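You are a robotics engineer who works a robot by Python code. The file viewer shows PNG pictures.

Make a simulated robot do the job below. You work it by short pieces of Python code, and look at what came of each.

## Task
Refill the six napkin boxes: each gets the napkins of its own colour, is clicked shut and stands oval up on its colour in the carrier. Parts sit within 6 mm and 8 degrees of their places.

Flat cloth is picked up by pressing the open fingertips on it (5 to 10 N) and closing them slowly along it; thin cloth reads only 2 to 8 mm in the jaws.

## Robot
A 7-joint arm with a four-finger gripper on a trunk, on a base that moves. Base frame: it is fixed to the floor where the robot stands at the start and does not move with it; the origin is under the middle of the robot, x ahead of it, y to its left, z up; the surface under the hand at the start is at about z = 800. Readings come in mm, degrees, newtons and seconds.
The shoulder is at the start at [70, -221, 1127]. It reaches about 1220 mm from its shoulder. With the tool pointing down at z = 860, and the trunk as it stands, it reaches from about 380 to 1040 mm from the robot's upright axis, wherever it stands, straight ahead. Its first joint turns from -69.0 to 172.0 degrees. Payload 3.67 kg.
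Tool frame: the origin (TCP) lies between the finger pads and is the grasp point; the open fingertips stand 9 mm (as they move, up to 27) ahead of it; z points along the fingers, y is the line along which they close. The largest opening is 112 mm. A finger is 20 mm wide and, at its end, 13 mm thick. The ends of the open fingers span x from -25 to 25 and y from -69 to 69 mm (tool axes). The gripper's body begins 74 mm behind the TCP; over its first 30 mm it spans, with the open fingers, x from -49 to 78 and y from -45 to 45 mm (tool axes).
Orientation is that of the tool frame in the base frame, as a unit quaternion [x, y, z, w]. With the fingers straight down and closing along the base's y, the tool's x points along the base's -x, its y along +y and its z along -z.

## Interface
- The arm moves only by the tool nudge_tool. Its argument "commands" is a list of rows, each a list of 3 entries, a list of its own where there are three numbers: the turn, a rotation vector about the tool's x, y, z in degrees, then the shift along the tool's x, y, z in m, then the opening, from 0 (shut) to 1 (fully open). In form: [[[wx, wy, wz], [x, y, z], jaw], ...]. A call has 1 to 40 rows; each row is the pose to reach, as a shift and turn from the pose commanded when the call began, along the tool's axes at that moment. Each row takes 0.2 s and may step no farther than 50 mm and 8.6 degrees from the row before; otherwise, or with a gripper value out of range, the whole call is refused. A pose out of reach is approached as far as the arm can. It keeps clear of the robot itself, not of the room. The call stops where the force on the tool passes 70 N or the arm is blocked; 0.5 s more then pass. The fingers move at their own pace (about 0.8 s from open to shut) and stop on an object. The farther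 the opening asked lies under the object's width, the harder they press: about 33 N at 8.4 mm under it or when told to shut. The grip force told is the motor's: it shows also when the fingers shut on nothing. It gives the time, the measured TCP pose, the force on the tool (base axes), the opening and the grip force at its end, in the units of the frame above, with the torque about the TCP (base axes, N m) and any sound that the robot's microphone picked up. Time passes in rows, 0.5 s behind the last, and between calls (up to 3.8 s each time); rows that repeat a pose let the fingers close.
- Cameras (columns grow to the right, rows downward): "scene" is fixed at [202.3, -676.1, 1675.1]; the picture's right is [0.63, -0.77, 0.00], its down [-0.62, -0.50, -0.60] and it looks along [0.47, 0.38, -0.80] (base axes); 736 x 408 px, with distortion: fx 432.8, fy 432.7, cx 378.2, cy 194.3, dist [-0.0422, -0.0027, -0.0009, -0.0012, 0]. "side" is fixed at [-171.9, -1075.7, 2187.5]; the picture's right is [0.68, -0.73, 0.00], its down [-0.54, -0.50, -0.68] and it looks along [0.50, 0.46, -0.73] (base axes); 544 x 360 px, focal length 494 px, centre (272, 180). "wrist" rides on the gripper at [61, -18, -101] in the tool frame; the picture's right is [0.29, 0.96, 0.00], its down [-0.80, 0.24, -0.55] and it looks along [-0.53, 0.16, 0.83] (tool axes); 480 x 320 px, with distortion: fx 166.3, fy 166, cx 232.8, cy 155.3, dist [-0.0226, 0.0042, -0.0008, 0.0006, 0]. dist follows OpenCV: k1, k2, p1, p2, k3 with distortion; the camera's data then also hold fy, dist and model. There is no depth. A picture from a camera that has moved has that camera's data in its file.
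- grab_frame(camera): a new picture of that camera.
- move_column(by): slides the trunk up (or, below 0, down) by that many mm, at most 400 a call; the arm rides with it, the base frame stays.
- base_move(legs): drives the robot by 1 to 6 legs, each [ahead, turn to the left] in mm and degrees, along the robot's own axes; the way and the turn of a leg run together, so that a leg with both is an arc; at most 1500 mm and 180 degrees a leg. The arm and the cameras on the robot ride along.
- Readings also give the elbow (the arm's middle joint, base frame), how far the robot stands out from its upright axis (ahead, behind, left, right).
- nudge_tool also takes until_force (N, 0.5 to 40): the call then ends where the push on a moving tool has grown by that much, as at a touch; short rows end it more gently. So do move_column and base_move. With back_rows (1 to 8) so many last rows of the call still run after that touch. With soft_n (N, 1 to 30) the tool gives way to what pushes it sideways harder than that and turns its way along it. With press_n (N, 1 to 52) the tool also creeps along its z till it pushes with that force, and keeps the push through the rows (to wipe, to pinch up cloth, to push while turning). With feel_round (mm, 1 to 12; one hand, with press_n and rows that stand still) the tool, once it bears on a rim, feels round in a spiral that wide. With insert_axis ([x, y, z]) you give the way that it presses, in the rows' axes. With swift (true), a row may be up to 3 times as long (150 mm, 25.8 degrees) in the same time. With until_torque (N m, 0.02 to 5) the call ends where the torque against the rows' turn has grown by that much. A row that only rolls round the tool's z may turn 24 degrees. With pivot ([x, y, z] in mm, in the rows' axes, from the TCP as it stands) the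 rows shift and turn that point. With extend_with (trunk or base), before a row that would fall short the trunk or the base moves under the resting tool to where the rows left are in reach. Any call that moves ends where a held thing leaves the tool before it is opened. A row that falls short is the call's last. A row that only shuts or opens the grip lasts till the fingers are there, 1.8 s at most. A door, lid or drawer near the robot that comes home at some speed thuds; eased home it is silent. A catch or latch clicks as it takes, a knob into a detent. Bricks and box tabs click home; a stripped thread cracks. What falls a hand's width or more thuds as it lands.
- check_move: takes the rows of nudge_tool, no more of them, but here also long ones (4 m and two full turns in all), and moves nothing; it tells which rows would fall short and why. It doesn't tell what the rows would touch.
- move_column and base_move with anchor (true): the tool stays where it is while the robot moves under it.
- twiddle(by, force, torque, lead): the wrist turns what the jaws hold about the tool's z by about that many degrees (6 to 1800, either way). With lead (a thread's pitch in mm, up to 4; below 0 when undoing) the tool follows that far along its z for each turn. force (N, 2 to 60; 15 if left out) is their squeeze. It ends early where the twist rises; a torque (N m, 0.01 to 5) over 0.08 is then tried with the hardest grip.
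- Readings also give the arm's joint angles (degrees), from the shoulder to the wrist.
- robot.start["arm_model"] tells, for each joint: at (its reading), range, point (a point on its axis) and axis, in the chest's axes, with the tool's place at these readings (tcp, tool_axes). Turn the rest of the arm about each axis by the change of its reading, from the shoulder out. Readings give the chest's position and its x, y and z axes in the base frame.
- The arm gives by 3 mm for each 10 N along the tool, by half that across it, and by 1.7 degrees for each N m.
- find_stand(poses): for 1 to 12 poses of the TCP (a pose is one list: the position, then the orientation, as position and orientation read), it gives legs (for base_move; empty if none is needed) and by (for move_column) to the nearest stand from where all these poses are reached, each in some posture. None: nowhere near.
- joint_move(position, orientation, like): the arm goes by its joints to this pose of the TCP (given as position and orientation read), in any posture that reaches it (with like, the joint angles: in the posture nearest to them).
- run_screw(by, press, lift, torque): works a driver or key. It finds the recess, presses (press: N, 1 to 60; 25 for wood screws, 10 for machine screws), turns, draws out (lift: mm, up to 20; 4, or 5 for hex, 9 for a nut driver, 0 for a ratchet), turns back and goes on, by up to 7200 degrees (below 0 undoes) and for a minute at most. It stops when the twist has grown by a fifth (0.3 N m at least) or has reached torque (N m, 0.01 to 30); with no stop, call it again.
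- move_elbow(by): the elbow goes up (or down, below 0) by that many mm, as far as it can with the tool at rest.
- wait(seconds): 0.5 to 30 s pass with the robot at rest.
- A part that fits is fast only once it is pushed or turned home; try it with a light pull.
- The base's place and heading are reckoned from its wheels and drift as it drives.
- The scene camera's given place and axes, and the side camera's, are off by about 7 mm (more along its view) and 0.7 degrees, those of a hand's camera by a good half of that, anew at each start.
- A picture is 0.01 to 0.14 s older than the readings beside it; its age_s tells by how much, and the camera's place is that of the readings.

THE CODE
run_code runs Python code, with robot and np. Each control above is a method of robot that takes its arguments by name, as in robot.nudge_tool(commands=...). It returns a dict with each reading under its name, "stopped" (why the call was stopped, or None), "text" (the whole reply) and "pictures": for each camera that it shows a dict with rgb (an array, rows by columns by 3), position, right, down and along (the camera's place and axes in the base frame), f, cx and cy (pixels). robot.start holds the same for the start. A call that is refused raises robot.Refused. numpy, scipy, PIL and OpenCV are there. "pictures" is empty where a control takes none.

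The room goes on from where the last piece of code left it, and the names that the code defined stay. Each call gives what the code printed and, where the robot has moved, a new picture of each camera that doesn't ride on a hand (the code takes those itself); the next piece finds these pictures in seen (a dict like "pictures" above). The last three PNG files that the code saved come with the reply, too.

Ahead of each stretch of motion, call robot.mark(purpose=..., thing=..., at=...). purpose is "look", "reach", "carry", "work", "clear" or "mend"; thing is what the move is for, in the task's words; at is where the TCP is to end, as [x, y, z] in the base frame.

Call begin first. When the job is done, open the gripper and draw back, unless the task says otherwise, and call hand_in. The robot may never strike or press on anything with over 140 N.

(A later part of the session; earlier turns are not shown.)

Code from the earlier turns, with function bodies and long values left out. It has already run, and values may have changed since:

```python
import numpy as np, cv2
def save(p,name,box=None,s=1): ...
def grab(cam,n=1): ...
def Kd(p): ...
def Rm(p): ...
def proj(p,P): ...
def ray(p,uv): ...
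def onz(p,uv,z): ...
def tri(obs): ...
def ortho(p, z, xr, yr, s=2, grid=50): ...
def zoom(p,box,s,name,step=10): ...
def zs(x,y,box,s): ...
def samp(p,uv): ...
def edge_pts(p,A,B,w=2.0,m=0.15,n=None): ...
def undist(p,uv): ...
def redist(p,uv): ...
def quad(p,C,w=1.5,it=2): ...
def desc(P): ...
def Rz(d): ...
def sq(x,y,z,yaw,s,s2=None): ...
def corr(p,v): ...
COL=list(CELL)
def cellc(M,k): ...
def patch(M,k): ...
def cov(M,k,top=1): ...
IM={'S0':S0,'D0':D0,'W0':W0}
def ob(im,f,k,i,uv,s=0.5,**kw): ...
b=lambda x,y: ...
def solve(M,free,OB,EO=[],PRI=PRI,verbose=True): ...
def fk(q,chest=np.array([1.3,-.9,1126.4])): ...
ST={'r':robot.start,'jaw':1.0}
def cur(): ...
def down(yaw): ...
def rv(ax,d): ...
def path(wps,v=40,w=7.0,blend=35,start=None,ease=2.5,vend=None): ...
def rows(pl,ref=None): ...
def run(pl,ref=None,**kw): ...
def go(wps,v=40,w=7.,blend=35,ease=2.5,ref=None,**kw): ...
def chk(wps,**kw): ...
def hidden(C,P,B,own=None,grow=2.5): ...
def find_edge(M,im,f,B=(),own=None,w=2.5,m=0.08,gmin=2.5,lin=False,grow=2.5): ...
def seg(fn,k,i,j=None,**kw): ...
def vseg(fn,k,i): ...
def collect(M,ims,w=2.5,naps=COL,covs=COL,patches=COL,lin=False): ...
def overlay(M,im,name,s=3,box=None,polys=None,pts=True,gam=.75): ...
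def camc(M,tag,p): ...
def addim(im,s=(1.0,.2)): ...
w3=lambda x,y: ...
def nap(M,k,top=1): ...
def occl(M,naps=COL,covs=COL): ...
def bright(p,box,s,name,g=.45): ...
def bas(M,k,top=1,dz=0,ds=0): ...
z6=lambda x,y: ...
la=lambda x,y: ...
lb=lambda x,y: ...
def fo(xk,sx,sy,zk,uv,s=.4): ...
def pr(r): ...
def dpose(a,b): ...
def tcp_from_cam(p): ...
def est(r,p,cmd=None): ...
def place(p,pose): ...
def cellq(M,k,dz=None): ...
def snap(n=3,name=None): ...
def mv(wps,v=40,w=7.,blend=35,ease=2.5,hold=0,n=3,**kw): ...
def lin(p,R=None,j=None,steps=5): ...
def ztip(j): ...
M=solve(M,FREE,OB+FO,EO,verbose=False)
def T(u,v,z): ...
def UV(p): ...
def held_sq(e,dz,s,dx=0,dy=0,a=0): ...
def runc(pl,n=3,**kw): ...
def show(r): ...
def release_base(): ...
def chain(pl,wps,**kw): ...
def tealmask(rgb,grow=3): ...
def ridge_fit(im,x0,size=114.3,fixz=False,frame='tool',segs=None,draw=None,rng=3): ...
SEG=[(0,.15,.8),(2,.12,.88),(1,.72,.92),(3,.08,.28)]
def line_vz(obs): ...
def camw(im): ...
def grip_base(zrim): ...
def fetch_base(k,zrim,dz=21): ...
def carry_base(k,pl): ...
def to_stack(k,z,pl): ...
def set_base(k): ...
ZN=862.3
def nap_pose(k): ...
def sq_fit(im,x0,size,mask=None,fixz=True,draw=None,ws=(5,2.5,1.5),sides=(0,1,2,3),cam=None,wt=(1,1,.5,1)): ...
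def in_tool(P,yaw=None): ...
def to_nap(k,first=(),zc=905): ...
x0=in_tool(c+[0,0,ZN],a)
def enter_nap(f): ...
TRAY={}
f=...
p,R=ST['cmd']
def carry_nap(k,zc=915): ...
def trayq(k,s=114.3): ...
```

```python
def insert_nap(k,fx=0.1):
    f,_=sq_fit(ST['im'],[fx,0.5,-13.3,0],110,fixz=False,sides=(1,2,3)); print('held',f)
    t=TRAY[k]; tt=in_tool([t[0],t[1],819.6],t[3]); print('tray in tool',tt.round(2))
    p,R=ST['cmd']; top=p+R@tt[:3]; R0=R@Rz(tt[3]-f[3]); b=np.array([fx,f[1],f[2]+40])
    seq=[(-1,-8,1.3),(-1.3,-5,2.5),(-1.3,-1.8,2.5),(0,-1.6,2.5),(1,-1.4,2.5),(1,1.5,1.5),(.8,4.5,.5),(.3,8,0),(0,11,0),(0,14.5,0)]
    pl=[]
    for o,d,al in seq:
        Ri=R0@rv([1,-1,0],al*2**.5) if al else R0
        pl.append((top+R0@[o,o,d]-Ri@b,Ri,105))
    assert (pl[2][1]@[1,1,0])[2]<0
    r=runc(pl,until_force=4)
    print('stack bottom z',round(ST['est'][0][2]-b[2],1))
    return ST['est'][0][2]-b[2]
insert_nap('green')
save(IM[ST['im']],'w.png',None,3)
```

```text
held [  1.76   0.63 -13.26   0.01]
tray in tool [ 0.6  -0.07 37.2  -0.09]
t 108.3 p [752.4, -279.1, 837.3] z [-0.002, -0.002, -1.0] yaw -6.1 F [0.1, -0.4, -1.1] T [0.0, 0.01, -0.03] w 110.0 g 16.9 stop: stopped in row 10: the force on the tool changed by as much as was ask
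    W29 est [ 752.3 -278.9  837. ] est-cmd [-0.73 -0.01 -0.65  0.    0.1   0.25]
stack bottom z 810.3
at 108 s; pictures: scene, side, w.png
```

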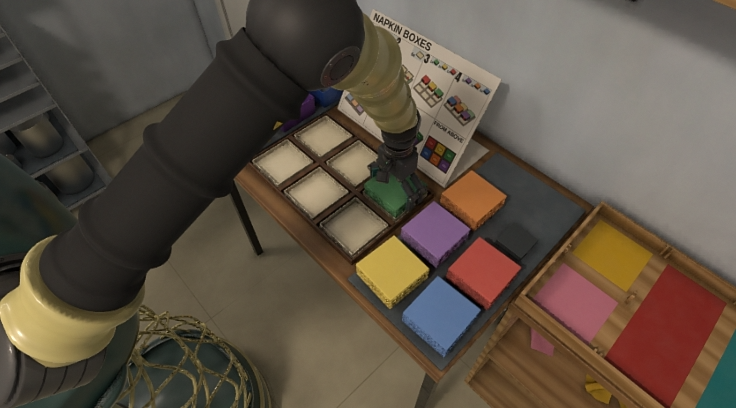

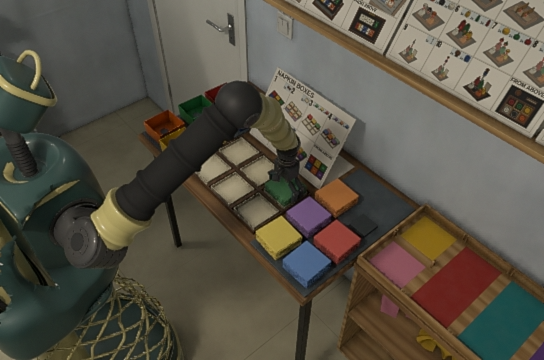

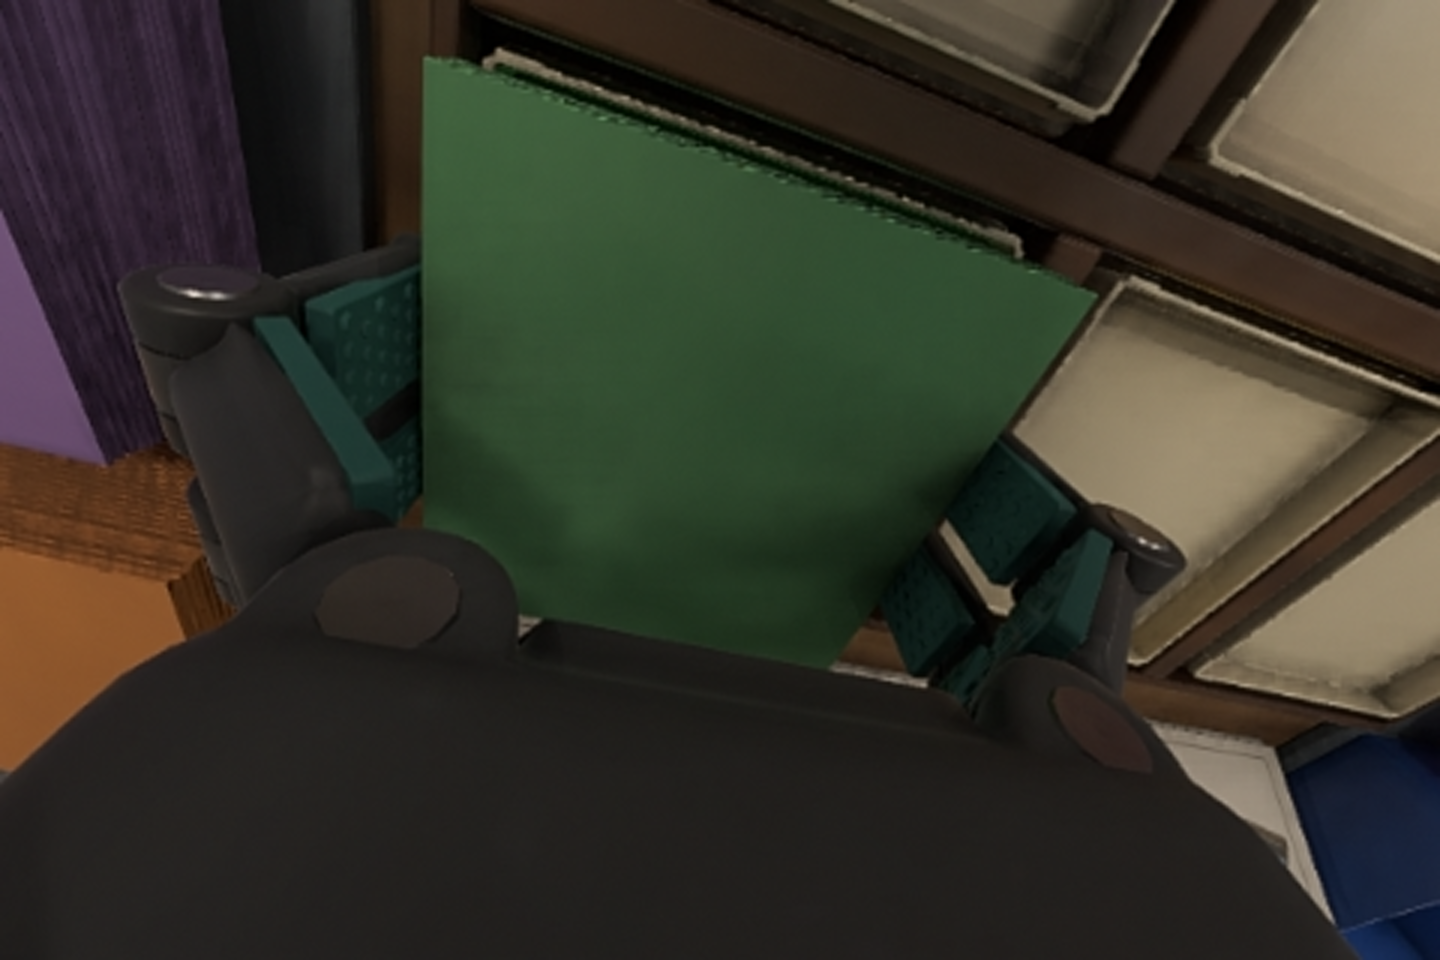

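```python
PLACED={}
def release_nap(k):
    p,R=ST['cmd']; e=ST['est']; PLACED[k]=e
    robot.mark(purpose='clear',thing=k+' napkins',at=(p+[0,0,30]).tolist())
    runc([(p+[0,0,dz],R,112) for dz in (-.6,-.8,2,9,19,31)],n=0)
def pick_nap(k):
    to_nap(k)
    c,a=nap_pose(k); x0=in_tool(c+[0,0,ZN],a)
    f,n=sq_fit(ST['im'],x0,110,fixz=False,draw='a.png'); print('expected',x0.round(2),'found',f,n)
    assert n==4 and np.abs(f-x0).max()<3
    r=enter_nap(f); assert r['stopped'] is None
    p,R=ST['cmd']; r=runc([(p,R,105)]*2,n=0); assert 108<r['gripper_width']<111.3 and r['grip_force']>8
def insert_nap(k,fx=0.1):
    f,_=sq_fit(ST['im'],[fx,0.5,-13.3,0],110,fixz=False,sides=(1,2,3)); print('held',f)
    t=TRAY[k]; tt=in_tool([t[0],t[1],819.6],t[3]); print('tray in tool',tt.round(2))
    assert abs(f[2]+13)<2.5 and np.abs(tt[[0,1,3]]).max()<4
    fx=float(np.clip(f[0]-.8,-.8,.8))
    p,R=ST['cmd']; top=p+R@tt[:3]; R0=R@Rz(tt[3]-f[3]); b=np.array([fx,f[1],f[2]+40])
    seq=[(-1,-8,1.3),(-1.3,-5,2.5),(-1.3,-1.8,2.5),(0,-1.6,2.5),(1,-1.4,2.5),(1,1.5,1.5),(.8,4.5,.5),(.3,7.5,0),(0,9.5,0),(0,11.3,0),(0,13,0)]
    pl=[]
    for o,d,al in seq:
        Ri=R0@rv([1,-1,0],al*2**.5) if al else R0
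        pl.append((top+R0@[o,o,d]-Ri@b,Ri,105))
    r=runc(pl,until_force=3.5)
    zb=ST['est'][0][2]-b[2]; print('stack bottom z',round(zb,1)); assert zb<812
release_nap('green'); pick_nap('yellow'); carry_nap('yellow')
overlay(M,ST['im'],'b.png',2,None,[trayq(k) for k in COL],pts=False,gam=.7)
insert_nap('yellow'); save(IM[ST['im']],'w.png',None,2)
```

```text
t 110.1 p [751.3, -278.9, 869.3] z [-0.002, 0.0, -1.0] yaw -6.1 F [0.5, 0.1, -0.3] T [0.03, -0.03, 0.01] w 112.0 g 0.1 stop: 
t 112.5 p [566.6, -414.9, 882.3] z [0.006, -0.0, -1.0] yaw -9.2 F [1.0, -0.1, -0.1] T [-0.01, -0.02, 0.0] w 112.0 g 0.0 stop: 
    W30 est [ 566.5 -415.9  882. ] est-cmd [-0.3  -0.4  -1.32 -0.01 -0.28  0.12]
expected [ 0.77 -0.22 19.67  0.12] found [-0.51  0.06 20.61  0.17] 4
t 115.2 p [566.9, -415.6, 849.5] z [0.0, 0.002, -1.0] yaw -9.3 F [0.1, 0.4, 0.3] T [0.0, 0.02, 0.04] w 112.0 g 0.1 stop: 
    W31 est [ 567.1 -416.1  849.7] est-cmd [-0.23 -0.61  0.03  0.04 -0.01  0.22]
t 116.6 p [568.2, -415.8, 848.8] z [0.0, 0.002, -1.0] yaw -9.3 F [0.2, 0.7, 3.2] T [-0.02, 0.02, 0.03] w 109.9 g 16.7 stop: 
    {'mean force': [-0.17, 0.3, 0.93]}
t 120.1 p [766.0, -140.3, 855.8] z [0.002, -0.0, -1.0] yaw -6.9 F [-0.4, -0.4, -0.1] T [0.03, -0.01, -0.03] w 109.9 g 16.1 stop: 
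    W32 est [ 765.9 -139.9  855.5] est-cmd [-1.44 -1.61 -1.47  0.05 -0.08 -0.08]
held [  1.68   0.64 -12.36  -0.04]
tray in tool [-0.26  1.11 35.93 -0.08]
t 122.9 p [768.4, -139.2, 837.6] z [-0.002, 0.0, -1.0] yaw -6.8 F [0.2, 0.3, -0.6] T [0.03, -0.08, 0.01] w 109.9 g 16.1 stop: stopped in row 11: the force on the tool changed by as much as was ask
    W33 est [ 768.9 -139.5  836.9] est-cmd [ 0.47 -1.53 -0.93  0.07  0.07 -0.06]
stack bottom z 809.2
at 123 s; pictures: scene, side, a.png, b.png, w.png
```

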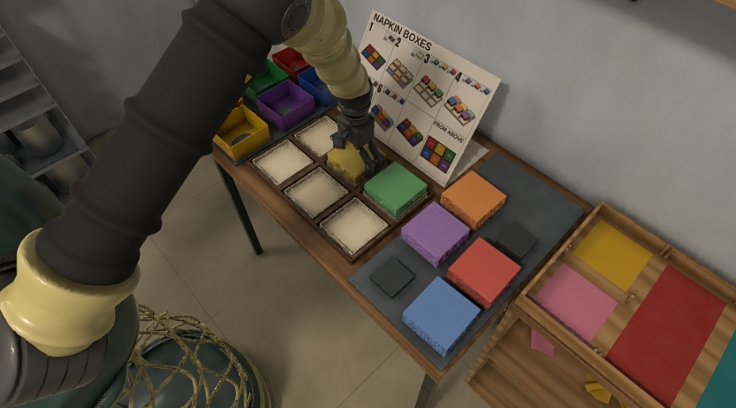

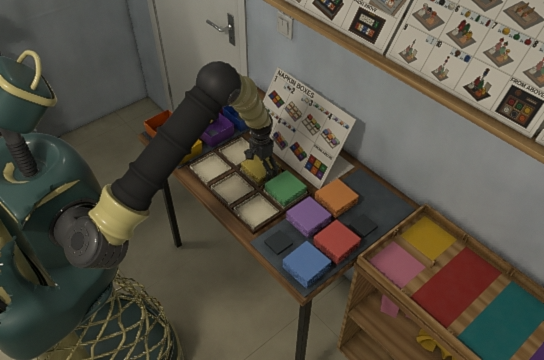

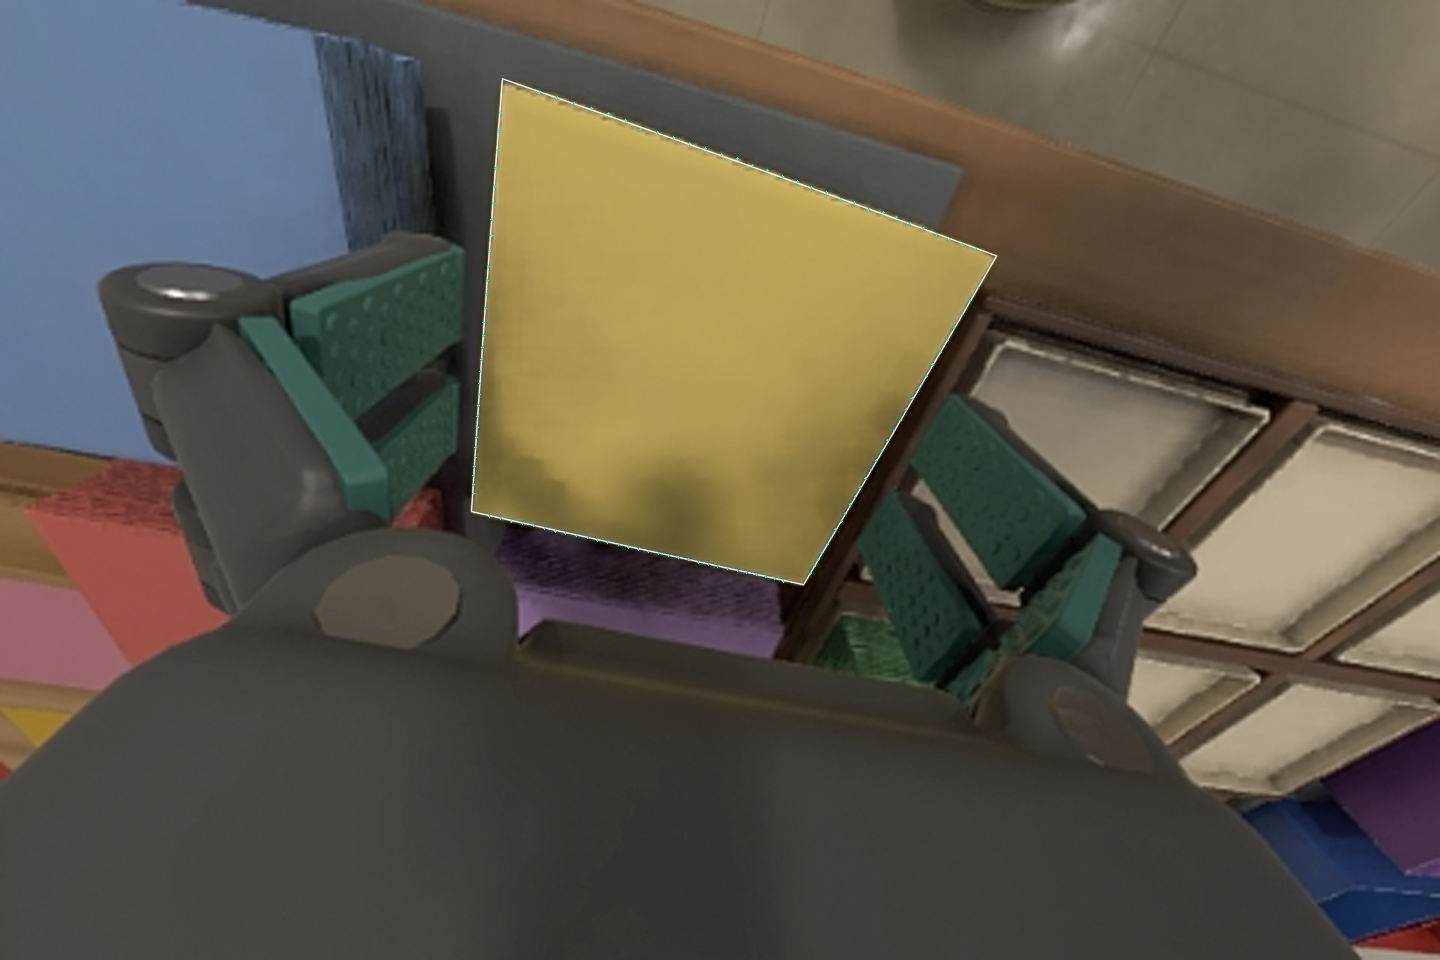

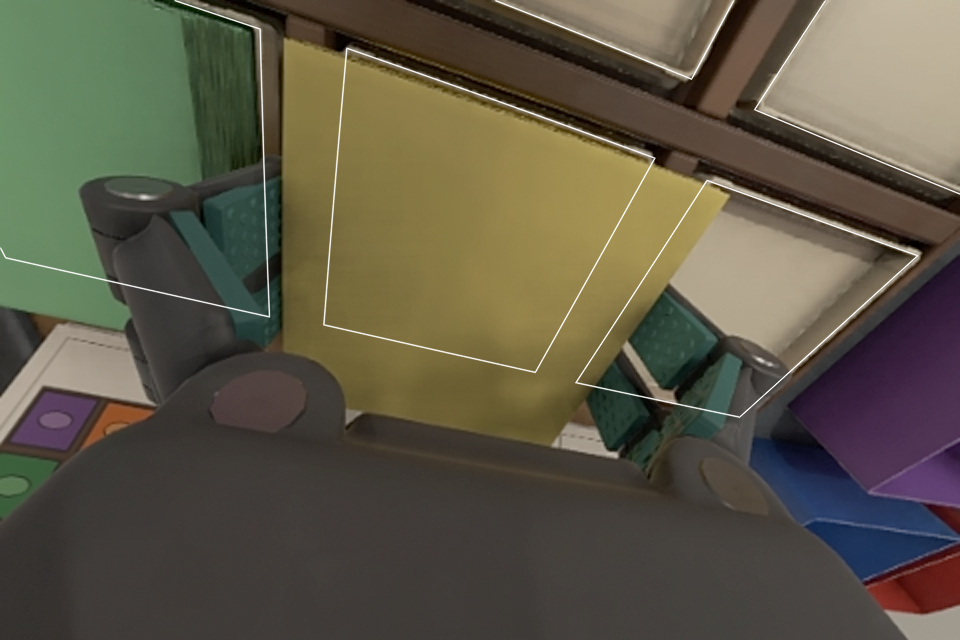

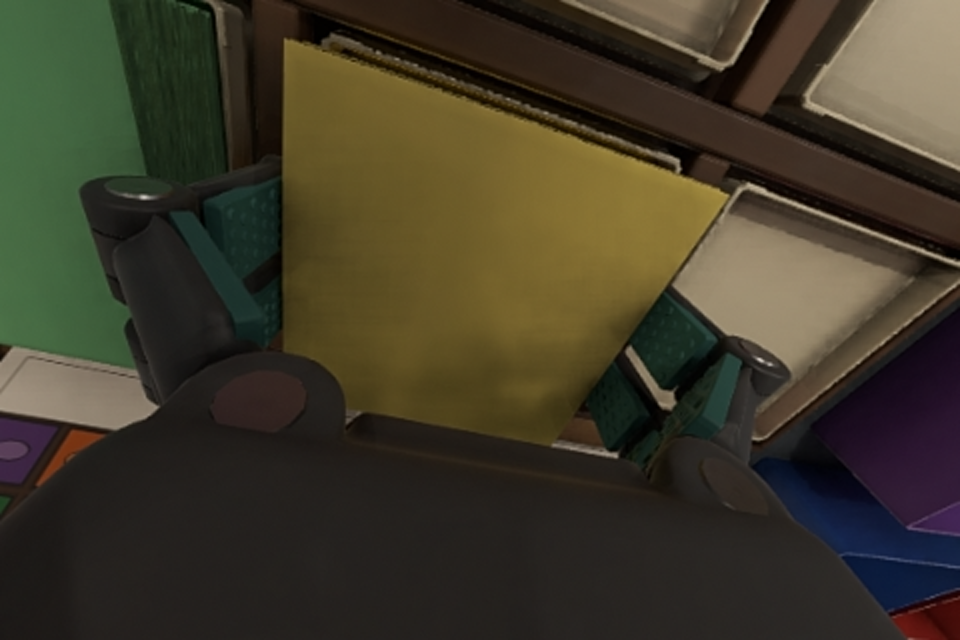

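```python
def insert_nap(k,fx=0.1):
    f,_=sq_fit(ST['im'],[fx,0.5,-13.3,0],110,fixz=False,sides=(1,2,3)); print('held',f)
    t=TRAY[k]; tt=in_tool([t[0],t[1],819.6],t[3]); print('tray in tool',tt.round(2))
    assert abs(f[2]+13)<2.5 and np.abs(tt[[0,1,3]]).max()<4 and abs(f[0]-1)<2.5
    p,R=ST['cmd']; top=p+R@tt[:3]; R0=R@Rz(tt[3]-f[3]); b=np.array([fx,f[1],f[2]+40])
    seq=[(-1,-8,1.3),(-1.3,-5,2.5),(-1.3,-1.8,2.5),(0,-1.6,2.5),(1,-1.4,2.5),(1,1.5,1.5),(.8,4.5,.5),(.3,7.5,0),(0,9.5,0),(0,11.3,0),(0,13,0)]
    pl=[]
    for o,d,al in seq:
        Ri=R0@rv([1,-1,0],al*2**.5) if al else R0
        pl.append((top+R0@[o,o,d]-Ri@b,Ri,105))
    r=runc(pl,until_force=3.5)
    zb=ST['est'][0][2]-b[2]; print('stack bottom z',round(zb,1)); assert zb<812
release_nap('yellow'); pick_nap('red'); carry_nap('red')
insert_nap('red'); save(IM[ST['im']],'w.png',None,2)
```

```text
t 124.5 p [767.8, -138.7, 869.0] z [0.0, 0.002, -1.0] yaw -6.8 F [-0.6, 0.2, 0.1] T [0.03, 0.03, -0.03] w 112.0 g 0.1 stop: 
t 128.6 p [688.3, -568.1, 884.3] z [0.0, 0.0, -1.0] yaw -4.6 F [0.5, 0.7, -1.2] T [0.0, -0.01, 0.01] w 112.0 g 0.0 stop: 
    W34 est [ 688.2 -567.7  884.1] est-cmd [ 0.49 -0.32  0.77 -0.03  0.13 -0.18]
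expected [ 1.42 -0.28 21.78 -0.18] found [ 0.32  0.32 22.01  0.1 ] 4
t 131.2 p [688.0, -567.5, 847.2] z [0.0, 0.0, -1.0] yaw -4.6 F [0.7, -0.1, 0.0] T [0.01, 0.0, 0.01] w 112.0 g 0.0 stop: 
    W35 est [ 688.2 -567.6  847.4] est-cmd [ 0.76 -0.5  -0.85 -0.08  0.04 -0.03]
t 132.5 p [688.0, -566.9, 849.9] z [0.0, 0.0, -1.0] yaw -4.6 F [-1.6, 0.5, 2.0] T [-0.02, 0.03, -0.02] w 109.9 g 16.5 stop: 
    {'mean force': [-0.23, -0.16, 1.01]}
t 137.9 p [782.5, 0.0, 856.4] z [-0.0, -0.004, -1.0] yaw -6.3 F [0.1, -0.8, 0.0] T [0.02, -0.02, 0.0] w 109.9 g 16.4 stop: 
    W36 est [783.1  -0.7 856.3] est-cmd [-0.95 -0.6  -0.69 -0.26  0.04 -0.05]
held [  1.34   0.2  -13.33   0.23]
tray in tool [ 0.05  0.27 36.71 -0.05]
t 140.8 p [784.1, 0.2, 836.9] z [-0.0, -0.002, -1.0] yaw -5.8 F [-0.6, 0.4, 0.4] T [0.02, -0.04, 0.06] w 109.9 g 16.5 stop: stopped in row 11: the force on the tool changed by as much as was ask
    W37 est [784.4  -0.  836.6] est-cmd [ 0.27 -0.05 -0.14 -0.08 -0.01  0.1 ]
stack bottom z 810.0
at 141 s; pictures: scene, side, a.png, w.png
```

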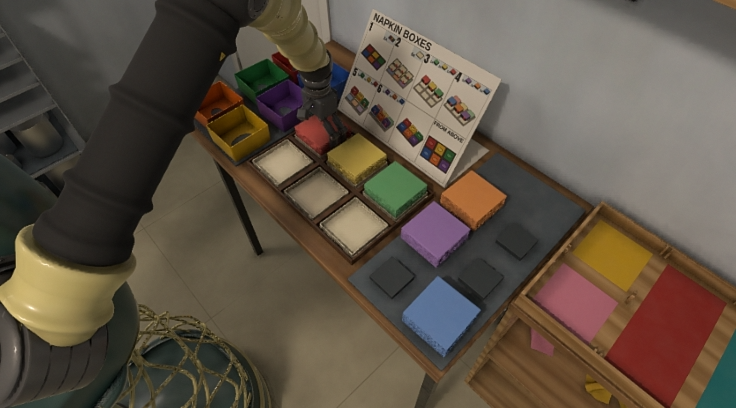

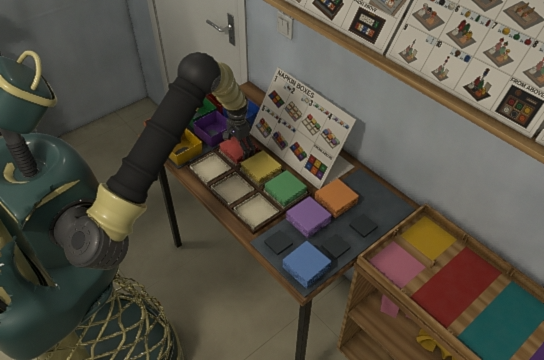

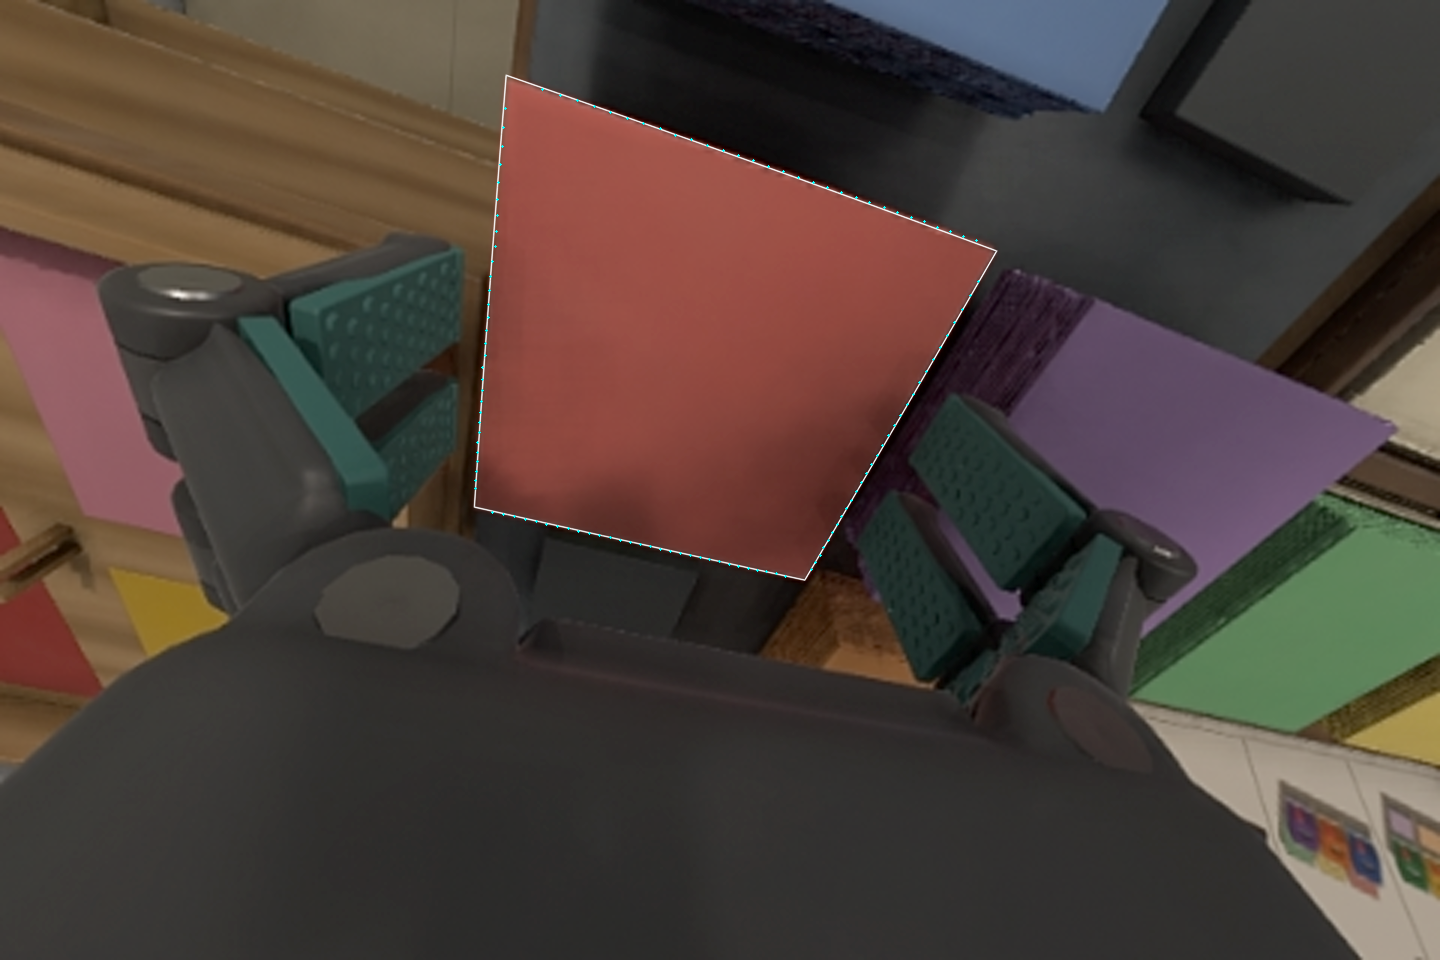

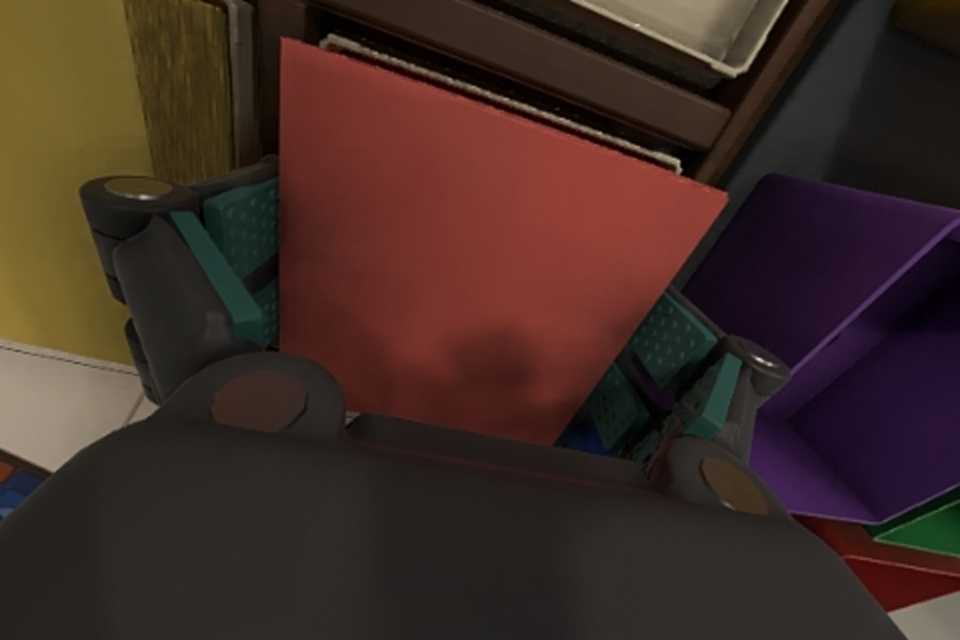

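```python
def carry_nap(k,zc=912):
    t=TRAY[k]; p=ST['cmd'][0]; c=np.array([t[0]+1,t[1]+.5,0]); d=c-p; d[2]=0; d/=np.linalg.norm(d)
    robot.mark(purpose='carry',thing=k+' napkins',at=[t[0],t[1],837])
    u0,v0,_=UV(p); uc,vc,_=UV(c)
    wp=[(p+[0,0,30],None,None),(np.r_[(p+d*3*(u0<800))[:2],zc],None,None)]
    if u0>800: wp+=[(T(800,-325,zc),None,None)]
    wp+=[(c-d*6+[0,0,zc-3],down(t[3]),None),(c+[0,0,885],None,None),(c+[0,0,857],None,None)]
    runc(chain([],wp,v=40,blend=20,ease=3),n=5)
release_nap('red'); pick_nap('purple'); carry_nap('purple')
insert_nap('purple'); save(IM[ST['im']],'w.png',None,2)
release_nap('purple'); pick_nap('orange'); carry_nap('orange')
insert_nap('orange'); save(IM[ST['im']],'w2.png',None,2)
```

```text
t 142.5 p [782.7, 0.1, 867.4] z [-0.0, -0.002, -1.0] yaw -5.8 F [-0.3, -0.1, -0.6] T [0.0, 0.0, 0.01] w 112.1 g 0.0 stop: 
t 146.8 p [703.6, -431.4, 883.1] z [0.0, 0.004, -1.0] yaw -6.2 F [0.7, -0.2, 0.1] T [-0.05, 0.01, -0.01] w 112.1 g 0.2 stop: 
    W38 est [ 703.1 -431.1  883.2] est-cmd [ 0.34 -0.13 -0.07  0.2  -0.02  0.32]
expected [ 1.29 -0.58 20.93  0.32] found [-0.06 -0.8  21.6   0.21] 4
t 149.5 p [704.5, -431.9, 847.6] z [-0.002, -0.002, -1.0] yaw -6.7 F [0.5, 0.1, 0.5] T [0.01, -0.01, 0.01] w 112.1 g 0.1 stop: 
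    W39 est [ 703.8 -432.1  848.3] est-cmd [ 1.08 -0.37 -0.4  -0.13  0.12  0.02]
t 150.5 p [704.3, -431.8, 847.7] z [-0.002, -0.004, -1.0] yaw -6.7 F [-0.8, 1.2, 0.7] T [0.01, 0.02, 0.01] w 110.0 g 16.8 stop: 
    {'mean force': [-0.15, 0.16, 0.49]}
t 153.2 p [615.0, -262.2, 856.1] z [-0.002, -0.004, -1.0] yaw -6.7 F [0.7, 0.4, -0.2] T [-0.02, 0.01, 0.05] w 110.0 g 16.3 stop: 
    W40 est [ 615.1 -262.7  855.9] est-cmd [ 0.21 -0.34 -1.11 -0.16  0.09 -0.07]
held [  0.44  -0.06 -13.29   0.42]
tray in tool [ 1.14 -0.19 36.3  -0.07]
t 156.0 p [614.3, -262.9, 836.7] z [-0.0, -0.006, -1.0] yaw -6.0 F [-0.2, -0.1, -0.4] T [0.0, 0.02, 0.0] w 110.0 g 15.9 stop: stopped in row 11: the force on the tool changed by as much as was ask
    W41 est [ 613.7 -263.5  836.4] est-cmd [-0.13 -1.1  -0.44 -0.32 -0.03  0.24]
stack bottom z 809.7
t 157.7 p [614.2, -262.2, 865.5] z [-0.0, -0.006, -1.0] yaw -6.0 F [-0.3, 0.5, -0.5] T [0.02, 0.03, 0.01] w 111.9 g 0.1 stop: 
t 160.7 p [840.6, -446.3, 883.9] z [0.0, 0.0, -1.0] yaw -8.0 F [0.1, 0.1, 1.5] T [0.0, 0.0, -0.01] w 111.9 g 0.0 stop: 
    W42 est [ 840.1 -446.7  882.6] est-cmd [ 0.51 -0.46 -0.65 -0.03  0.02  0.05]
expected [ 1.49 -0.24 20.35  0.05] found [ 1.03 -0.04 20.68  0.26] 4
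t 163.3 p [840.1, -447.5, 849.8] z [-0.004, -0.002, -1.0] yaw -8.3 F [0.3, 0.1, -0.3] T [0.0, 0.05, -0.02] w 111.9 g 0.0 stop: 
    W43 est [ 839.5 -448.1  848.9] est-cmd [ 0.94 -1.95 -0.69 -0.1   0.18  0.22]
t 164.1 p [838.8, -446.8, 850.0] z [-0.002, 0.0, -1.0] yaw -8.3 F [0.8, -0.4, 2.1] T [0.0, 0.02, 0.04] w 110.1 g 16.1 stop: 
    {'mean force': [0.01, -0.67, 1.5]}
t 167.9 p [628.2, -124.3, 857.5] z [-0.002, 0.0, -1.0] yaw -6.3 F [0.4, -0.2, -1.0] T [-0.03, 0.01, -0.02] w 110.1 g 16.4 stop: 
    W44 est [ 628.2 -124.5  857.2] est-cmd [-0.79  0.18  0.18  0.01  0.18 -0.07]
held [  1.94  -0.07 -12.26  -0.02]
tray in tool [ 0.02 -0.7  37.58 -0.07]
t 170.7 p [629.5, -125.7, 837.1] z [-0.002, 0.0, -1.0] yaw -6.4 F [0.3, 0.8, 1.4] T [-0.05, -0.05, 0.02] w 110.1 g 16.1 stop: stopped in row 11: the force on the tool changed by as much as was ask
    W45 est [ 628.6 -125.9  836.8] est-cmd [-0.41 -0.52  0.16 -0.06  0.07 -0.09]
stack bottom z 809.1
at 171 s; pictures: scene, side, w.png, a.png, w2.png
```

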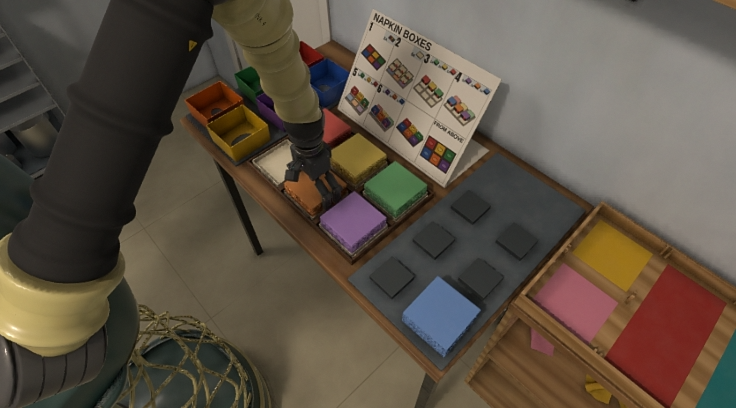

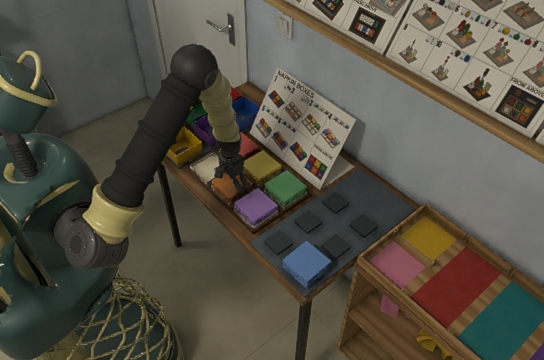

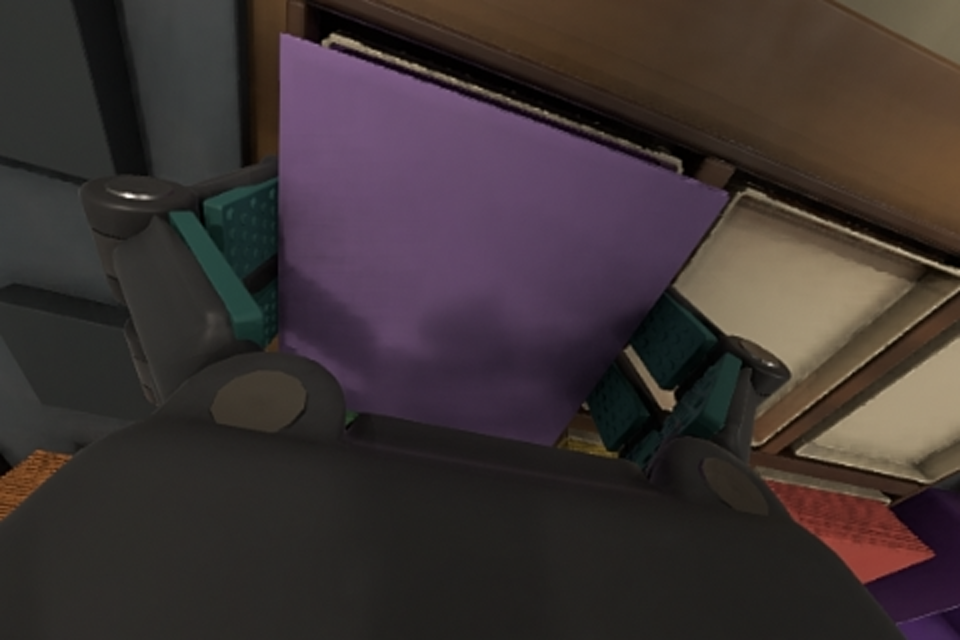

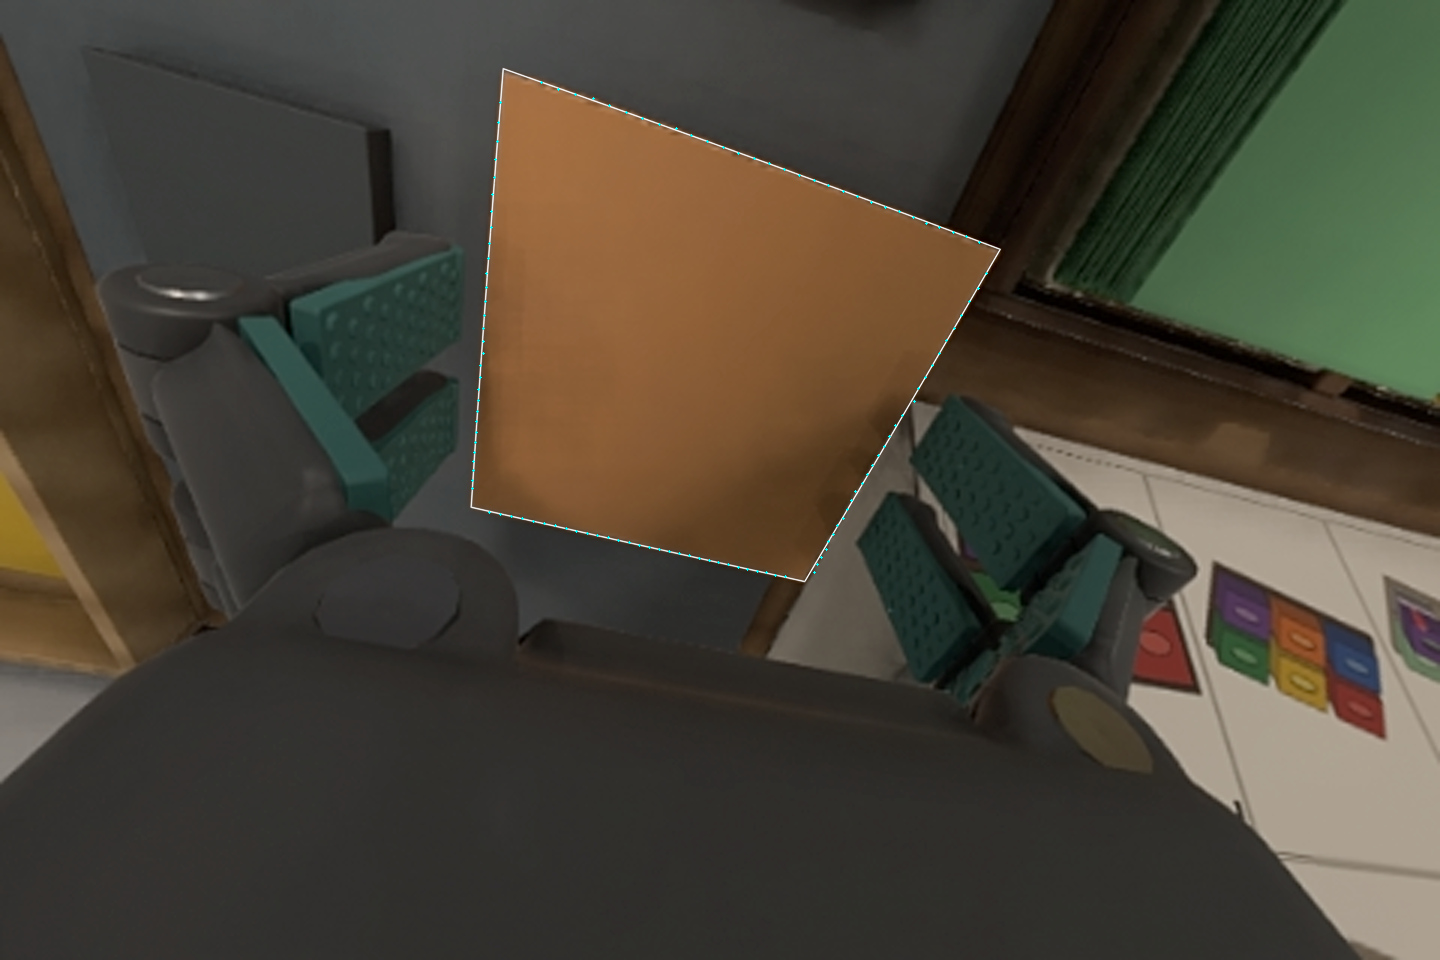

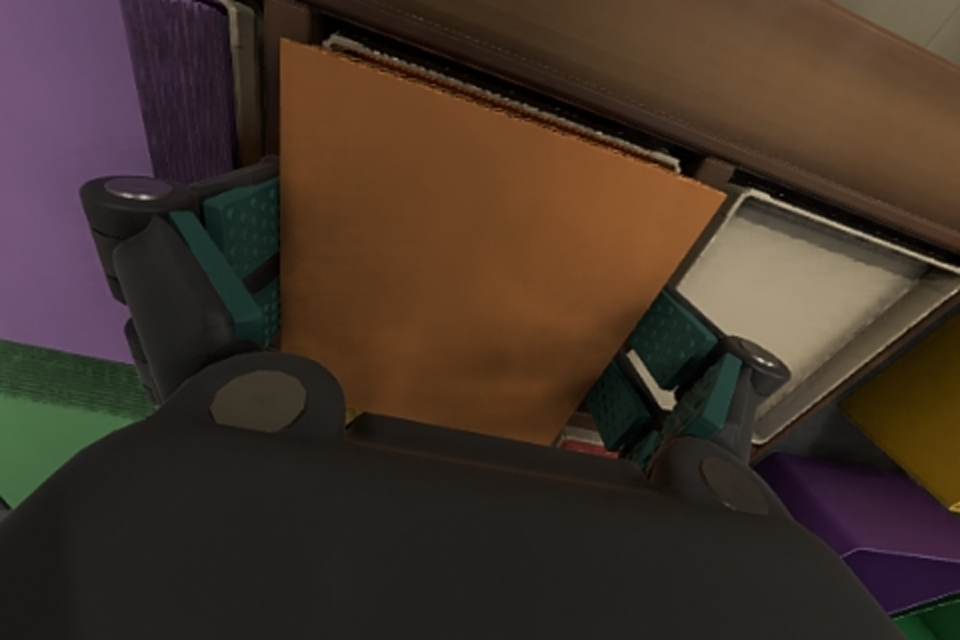

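```python
release_nap('orange'); pick_nap('blue'); carry_nap('blue')
insert_nap('blue'); save(IM[ST['im']],'w.png',None,3)
print(ST['r']['joint angles'],ST['r']['elbow'])
```

```text
t 172.4 p [629.6, -125.2, 867.6] z [-0.002, 0.0, -1.0] yaw -6.4 F [-0.1, 0.4, -0.5] T [-0.04, -0.03, -0.01] w 112.0 g 0.1 stop: 
t 175.9 p [551.9, -552.7, 883.5] z [-0.004, -0.002, -1.0] yaw -3.8 F [-0.7, 0.1, -0.1] T [0.0, 0.01, -0.02] w 112.0 g 0.1 stop: 
    W46 est [ 551.7 -552.8  884.1] est-cmd [-0.58 -0.82  0.79 -0.11  0.19 -0.13]
expected [ 0.37  0.33 21.79 -0.13] found [-0.08  0.7  22.48 -0.06] 4
t 178.7 p [552.4, -551.8, 847.6] z [-0.004, -0.002, -1.0] yaw -3.3 F [-0.3, 0.3, -0.8] T [-0.01, -0.02, -0.02] w 112.0 g 0.0 stop: 
    W47 est [ 553.2 -551.8  847.8] est-cmd [ 0.77 -0.55 -0.05 -0.13  0.17  0.25]
t 179.7 p [553.1, -550.9, 848.1] z [-0.004, 0.0, -1.0] yaw -3.3 F [0.3, 0.6, 1.0] T [0.0, -0.01, -0.01] w 110.2 g 16.1 stop: 
    {'mean force': [0.22, 0.02, 0.25]}
t 184.4 p [645.7, 16.4, 857.6] z [-0.0, -0.004, -1.0] yaw -6.2 F [-0.9, 0.9, -1.2] T [-0.01, 0.0, 0.01] w 110.2 g 16.3 stop: 
    W48 est [645.   16.5 857.1] est-cmd [-0.51  0.61  0.12 -0.19  0.01  0.17]
held [  1.51   0.52 -13.5    0.13]
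tray in tool [ 0.38 -1.03 37.53  0.17]
t 187.2 p [645.0, 14.1, 835.7] z [-0.004, 0.0, -1.0] yaw -6.2 F [0.3, 0.4, 0.2] T [0.08, -0.07, -0.02] w 110.2 g 16.2 stop: stopped in row 11: the force on the tool changed by as much as was ask
    W49 est [645.   14.2 835.8] est-cmd [-0.09 -0.18  0.18 -0.01  0.21  0.15]
stack bottom z 809.3
[135.9, -7.5, 22.2, 111.3, -22.7, -27.0, 47.8] [452.4, -142.5, 1471.0]
at 187 s; pictures: scene, side, a.png, w.png
```

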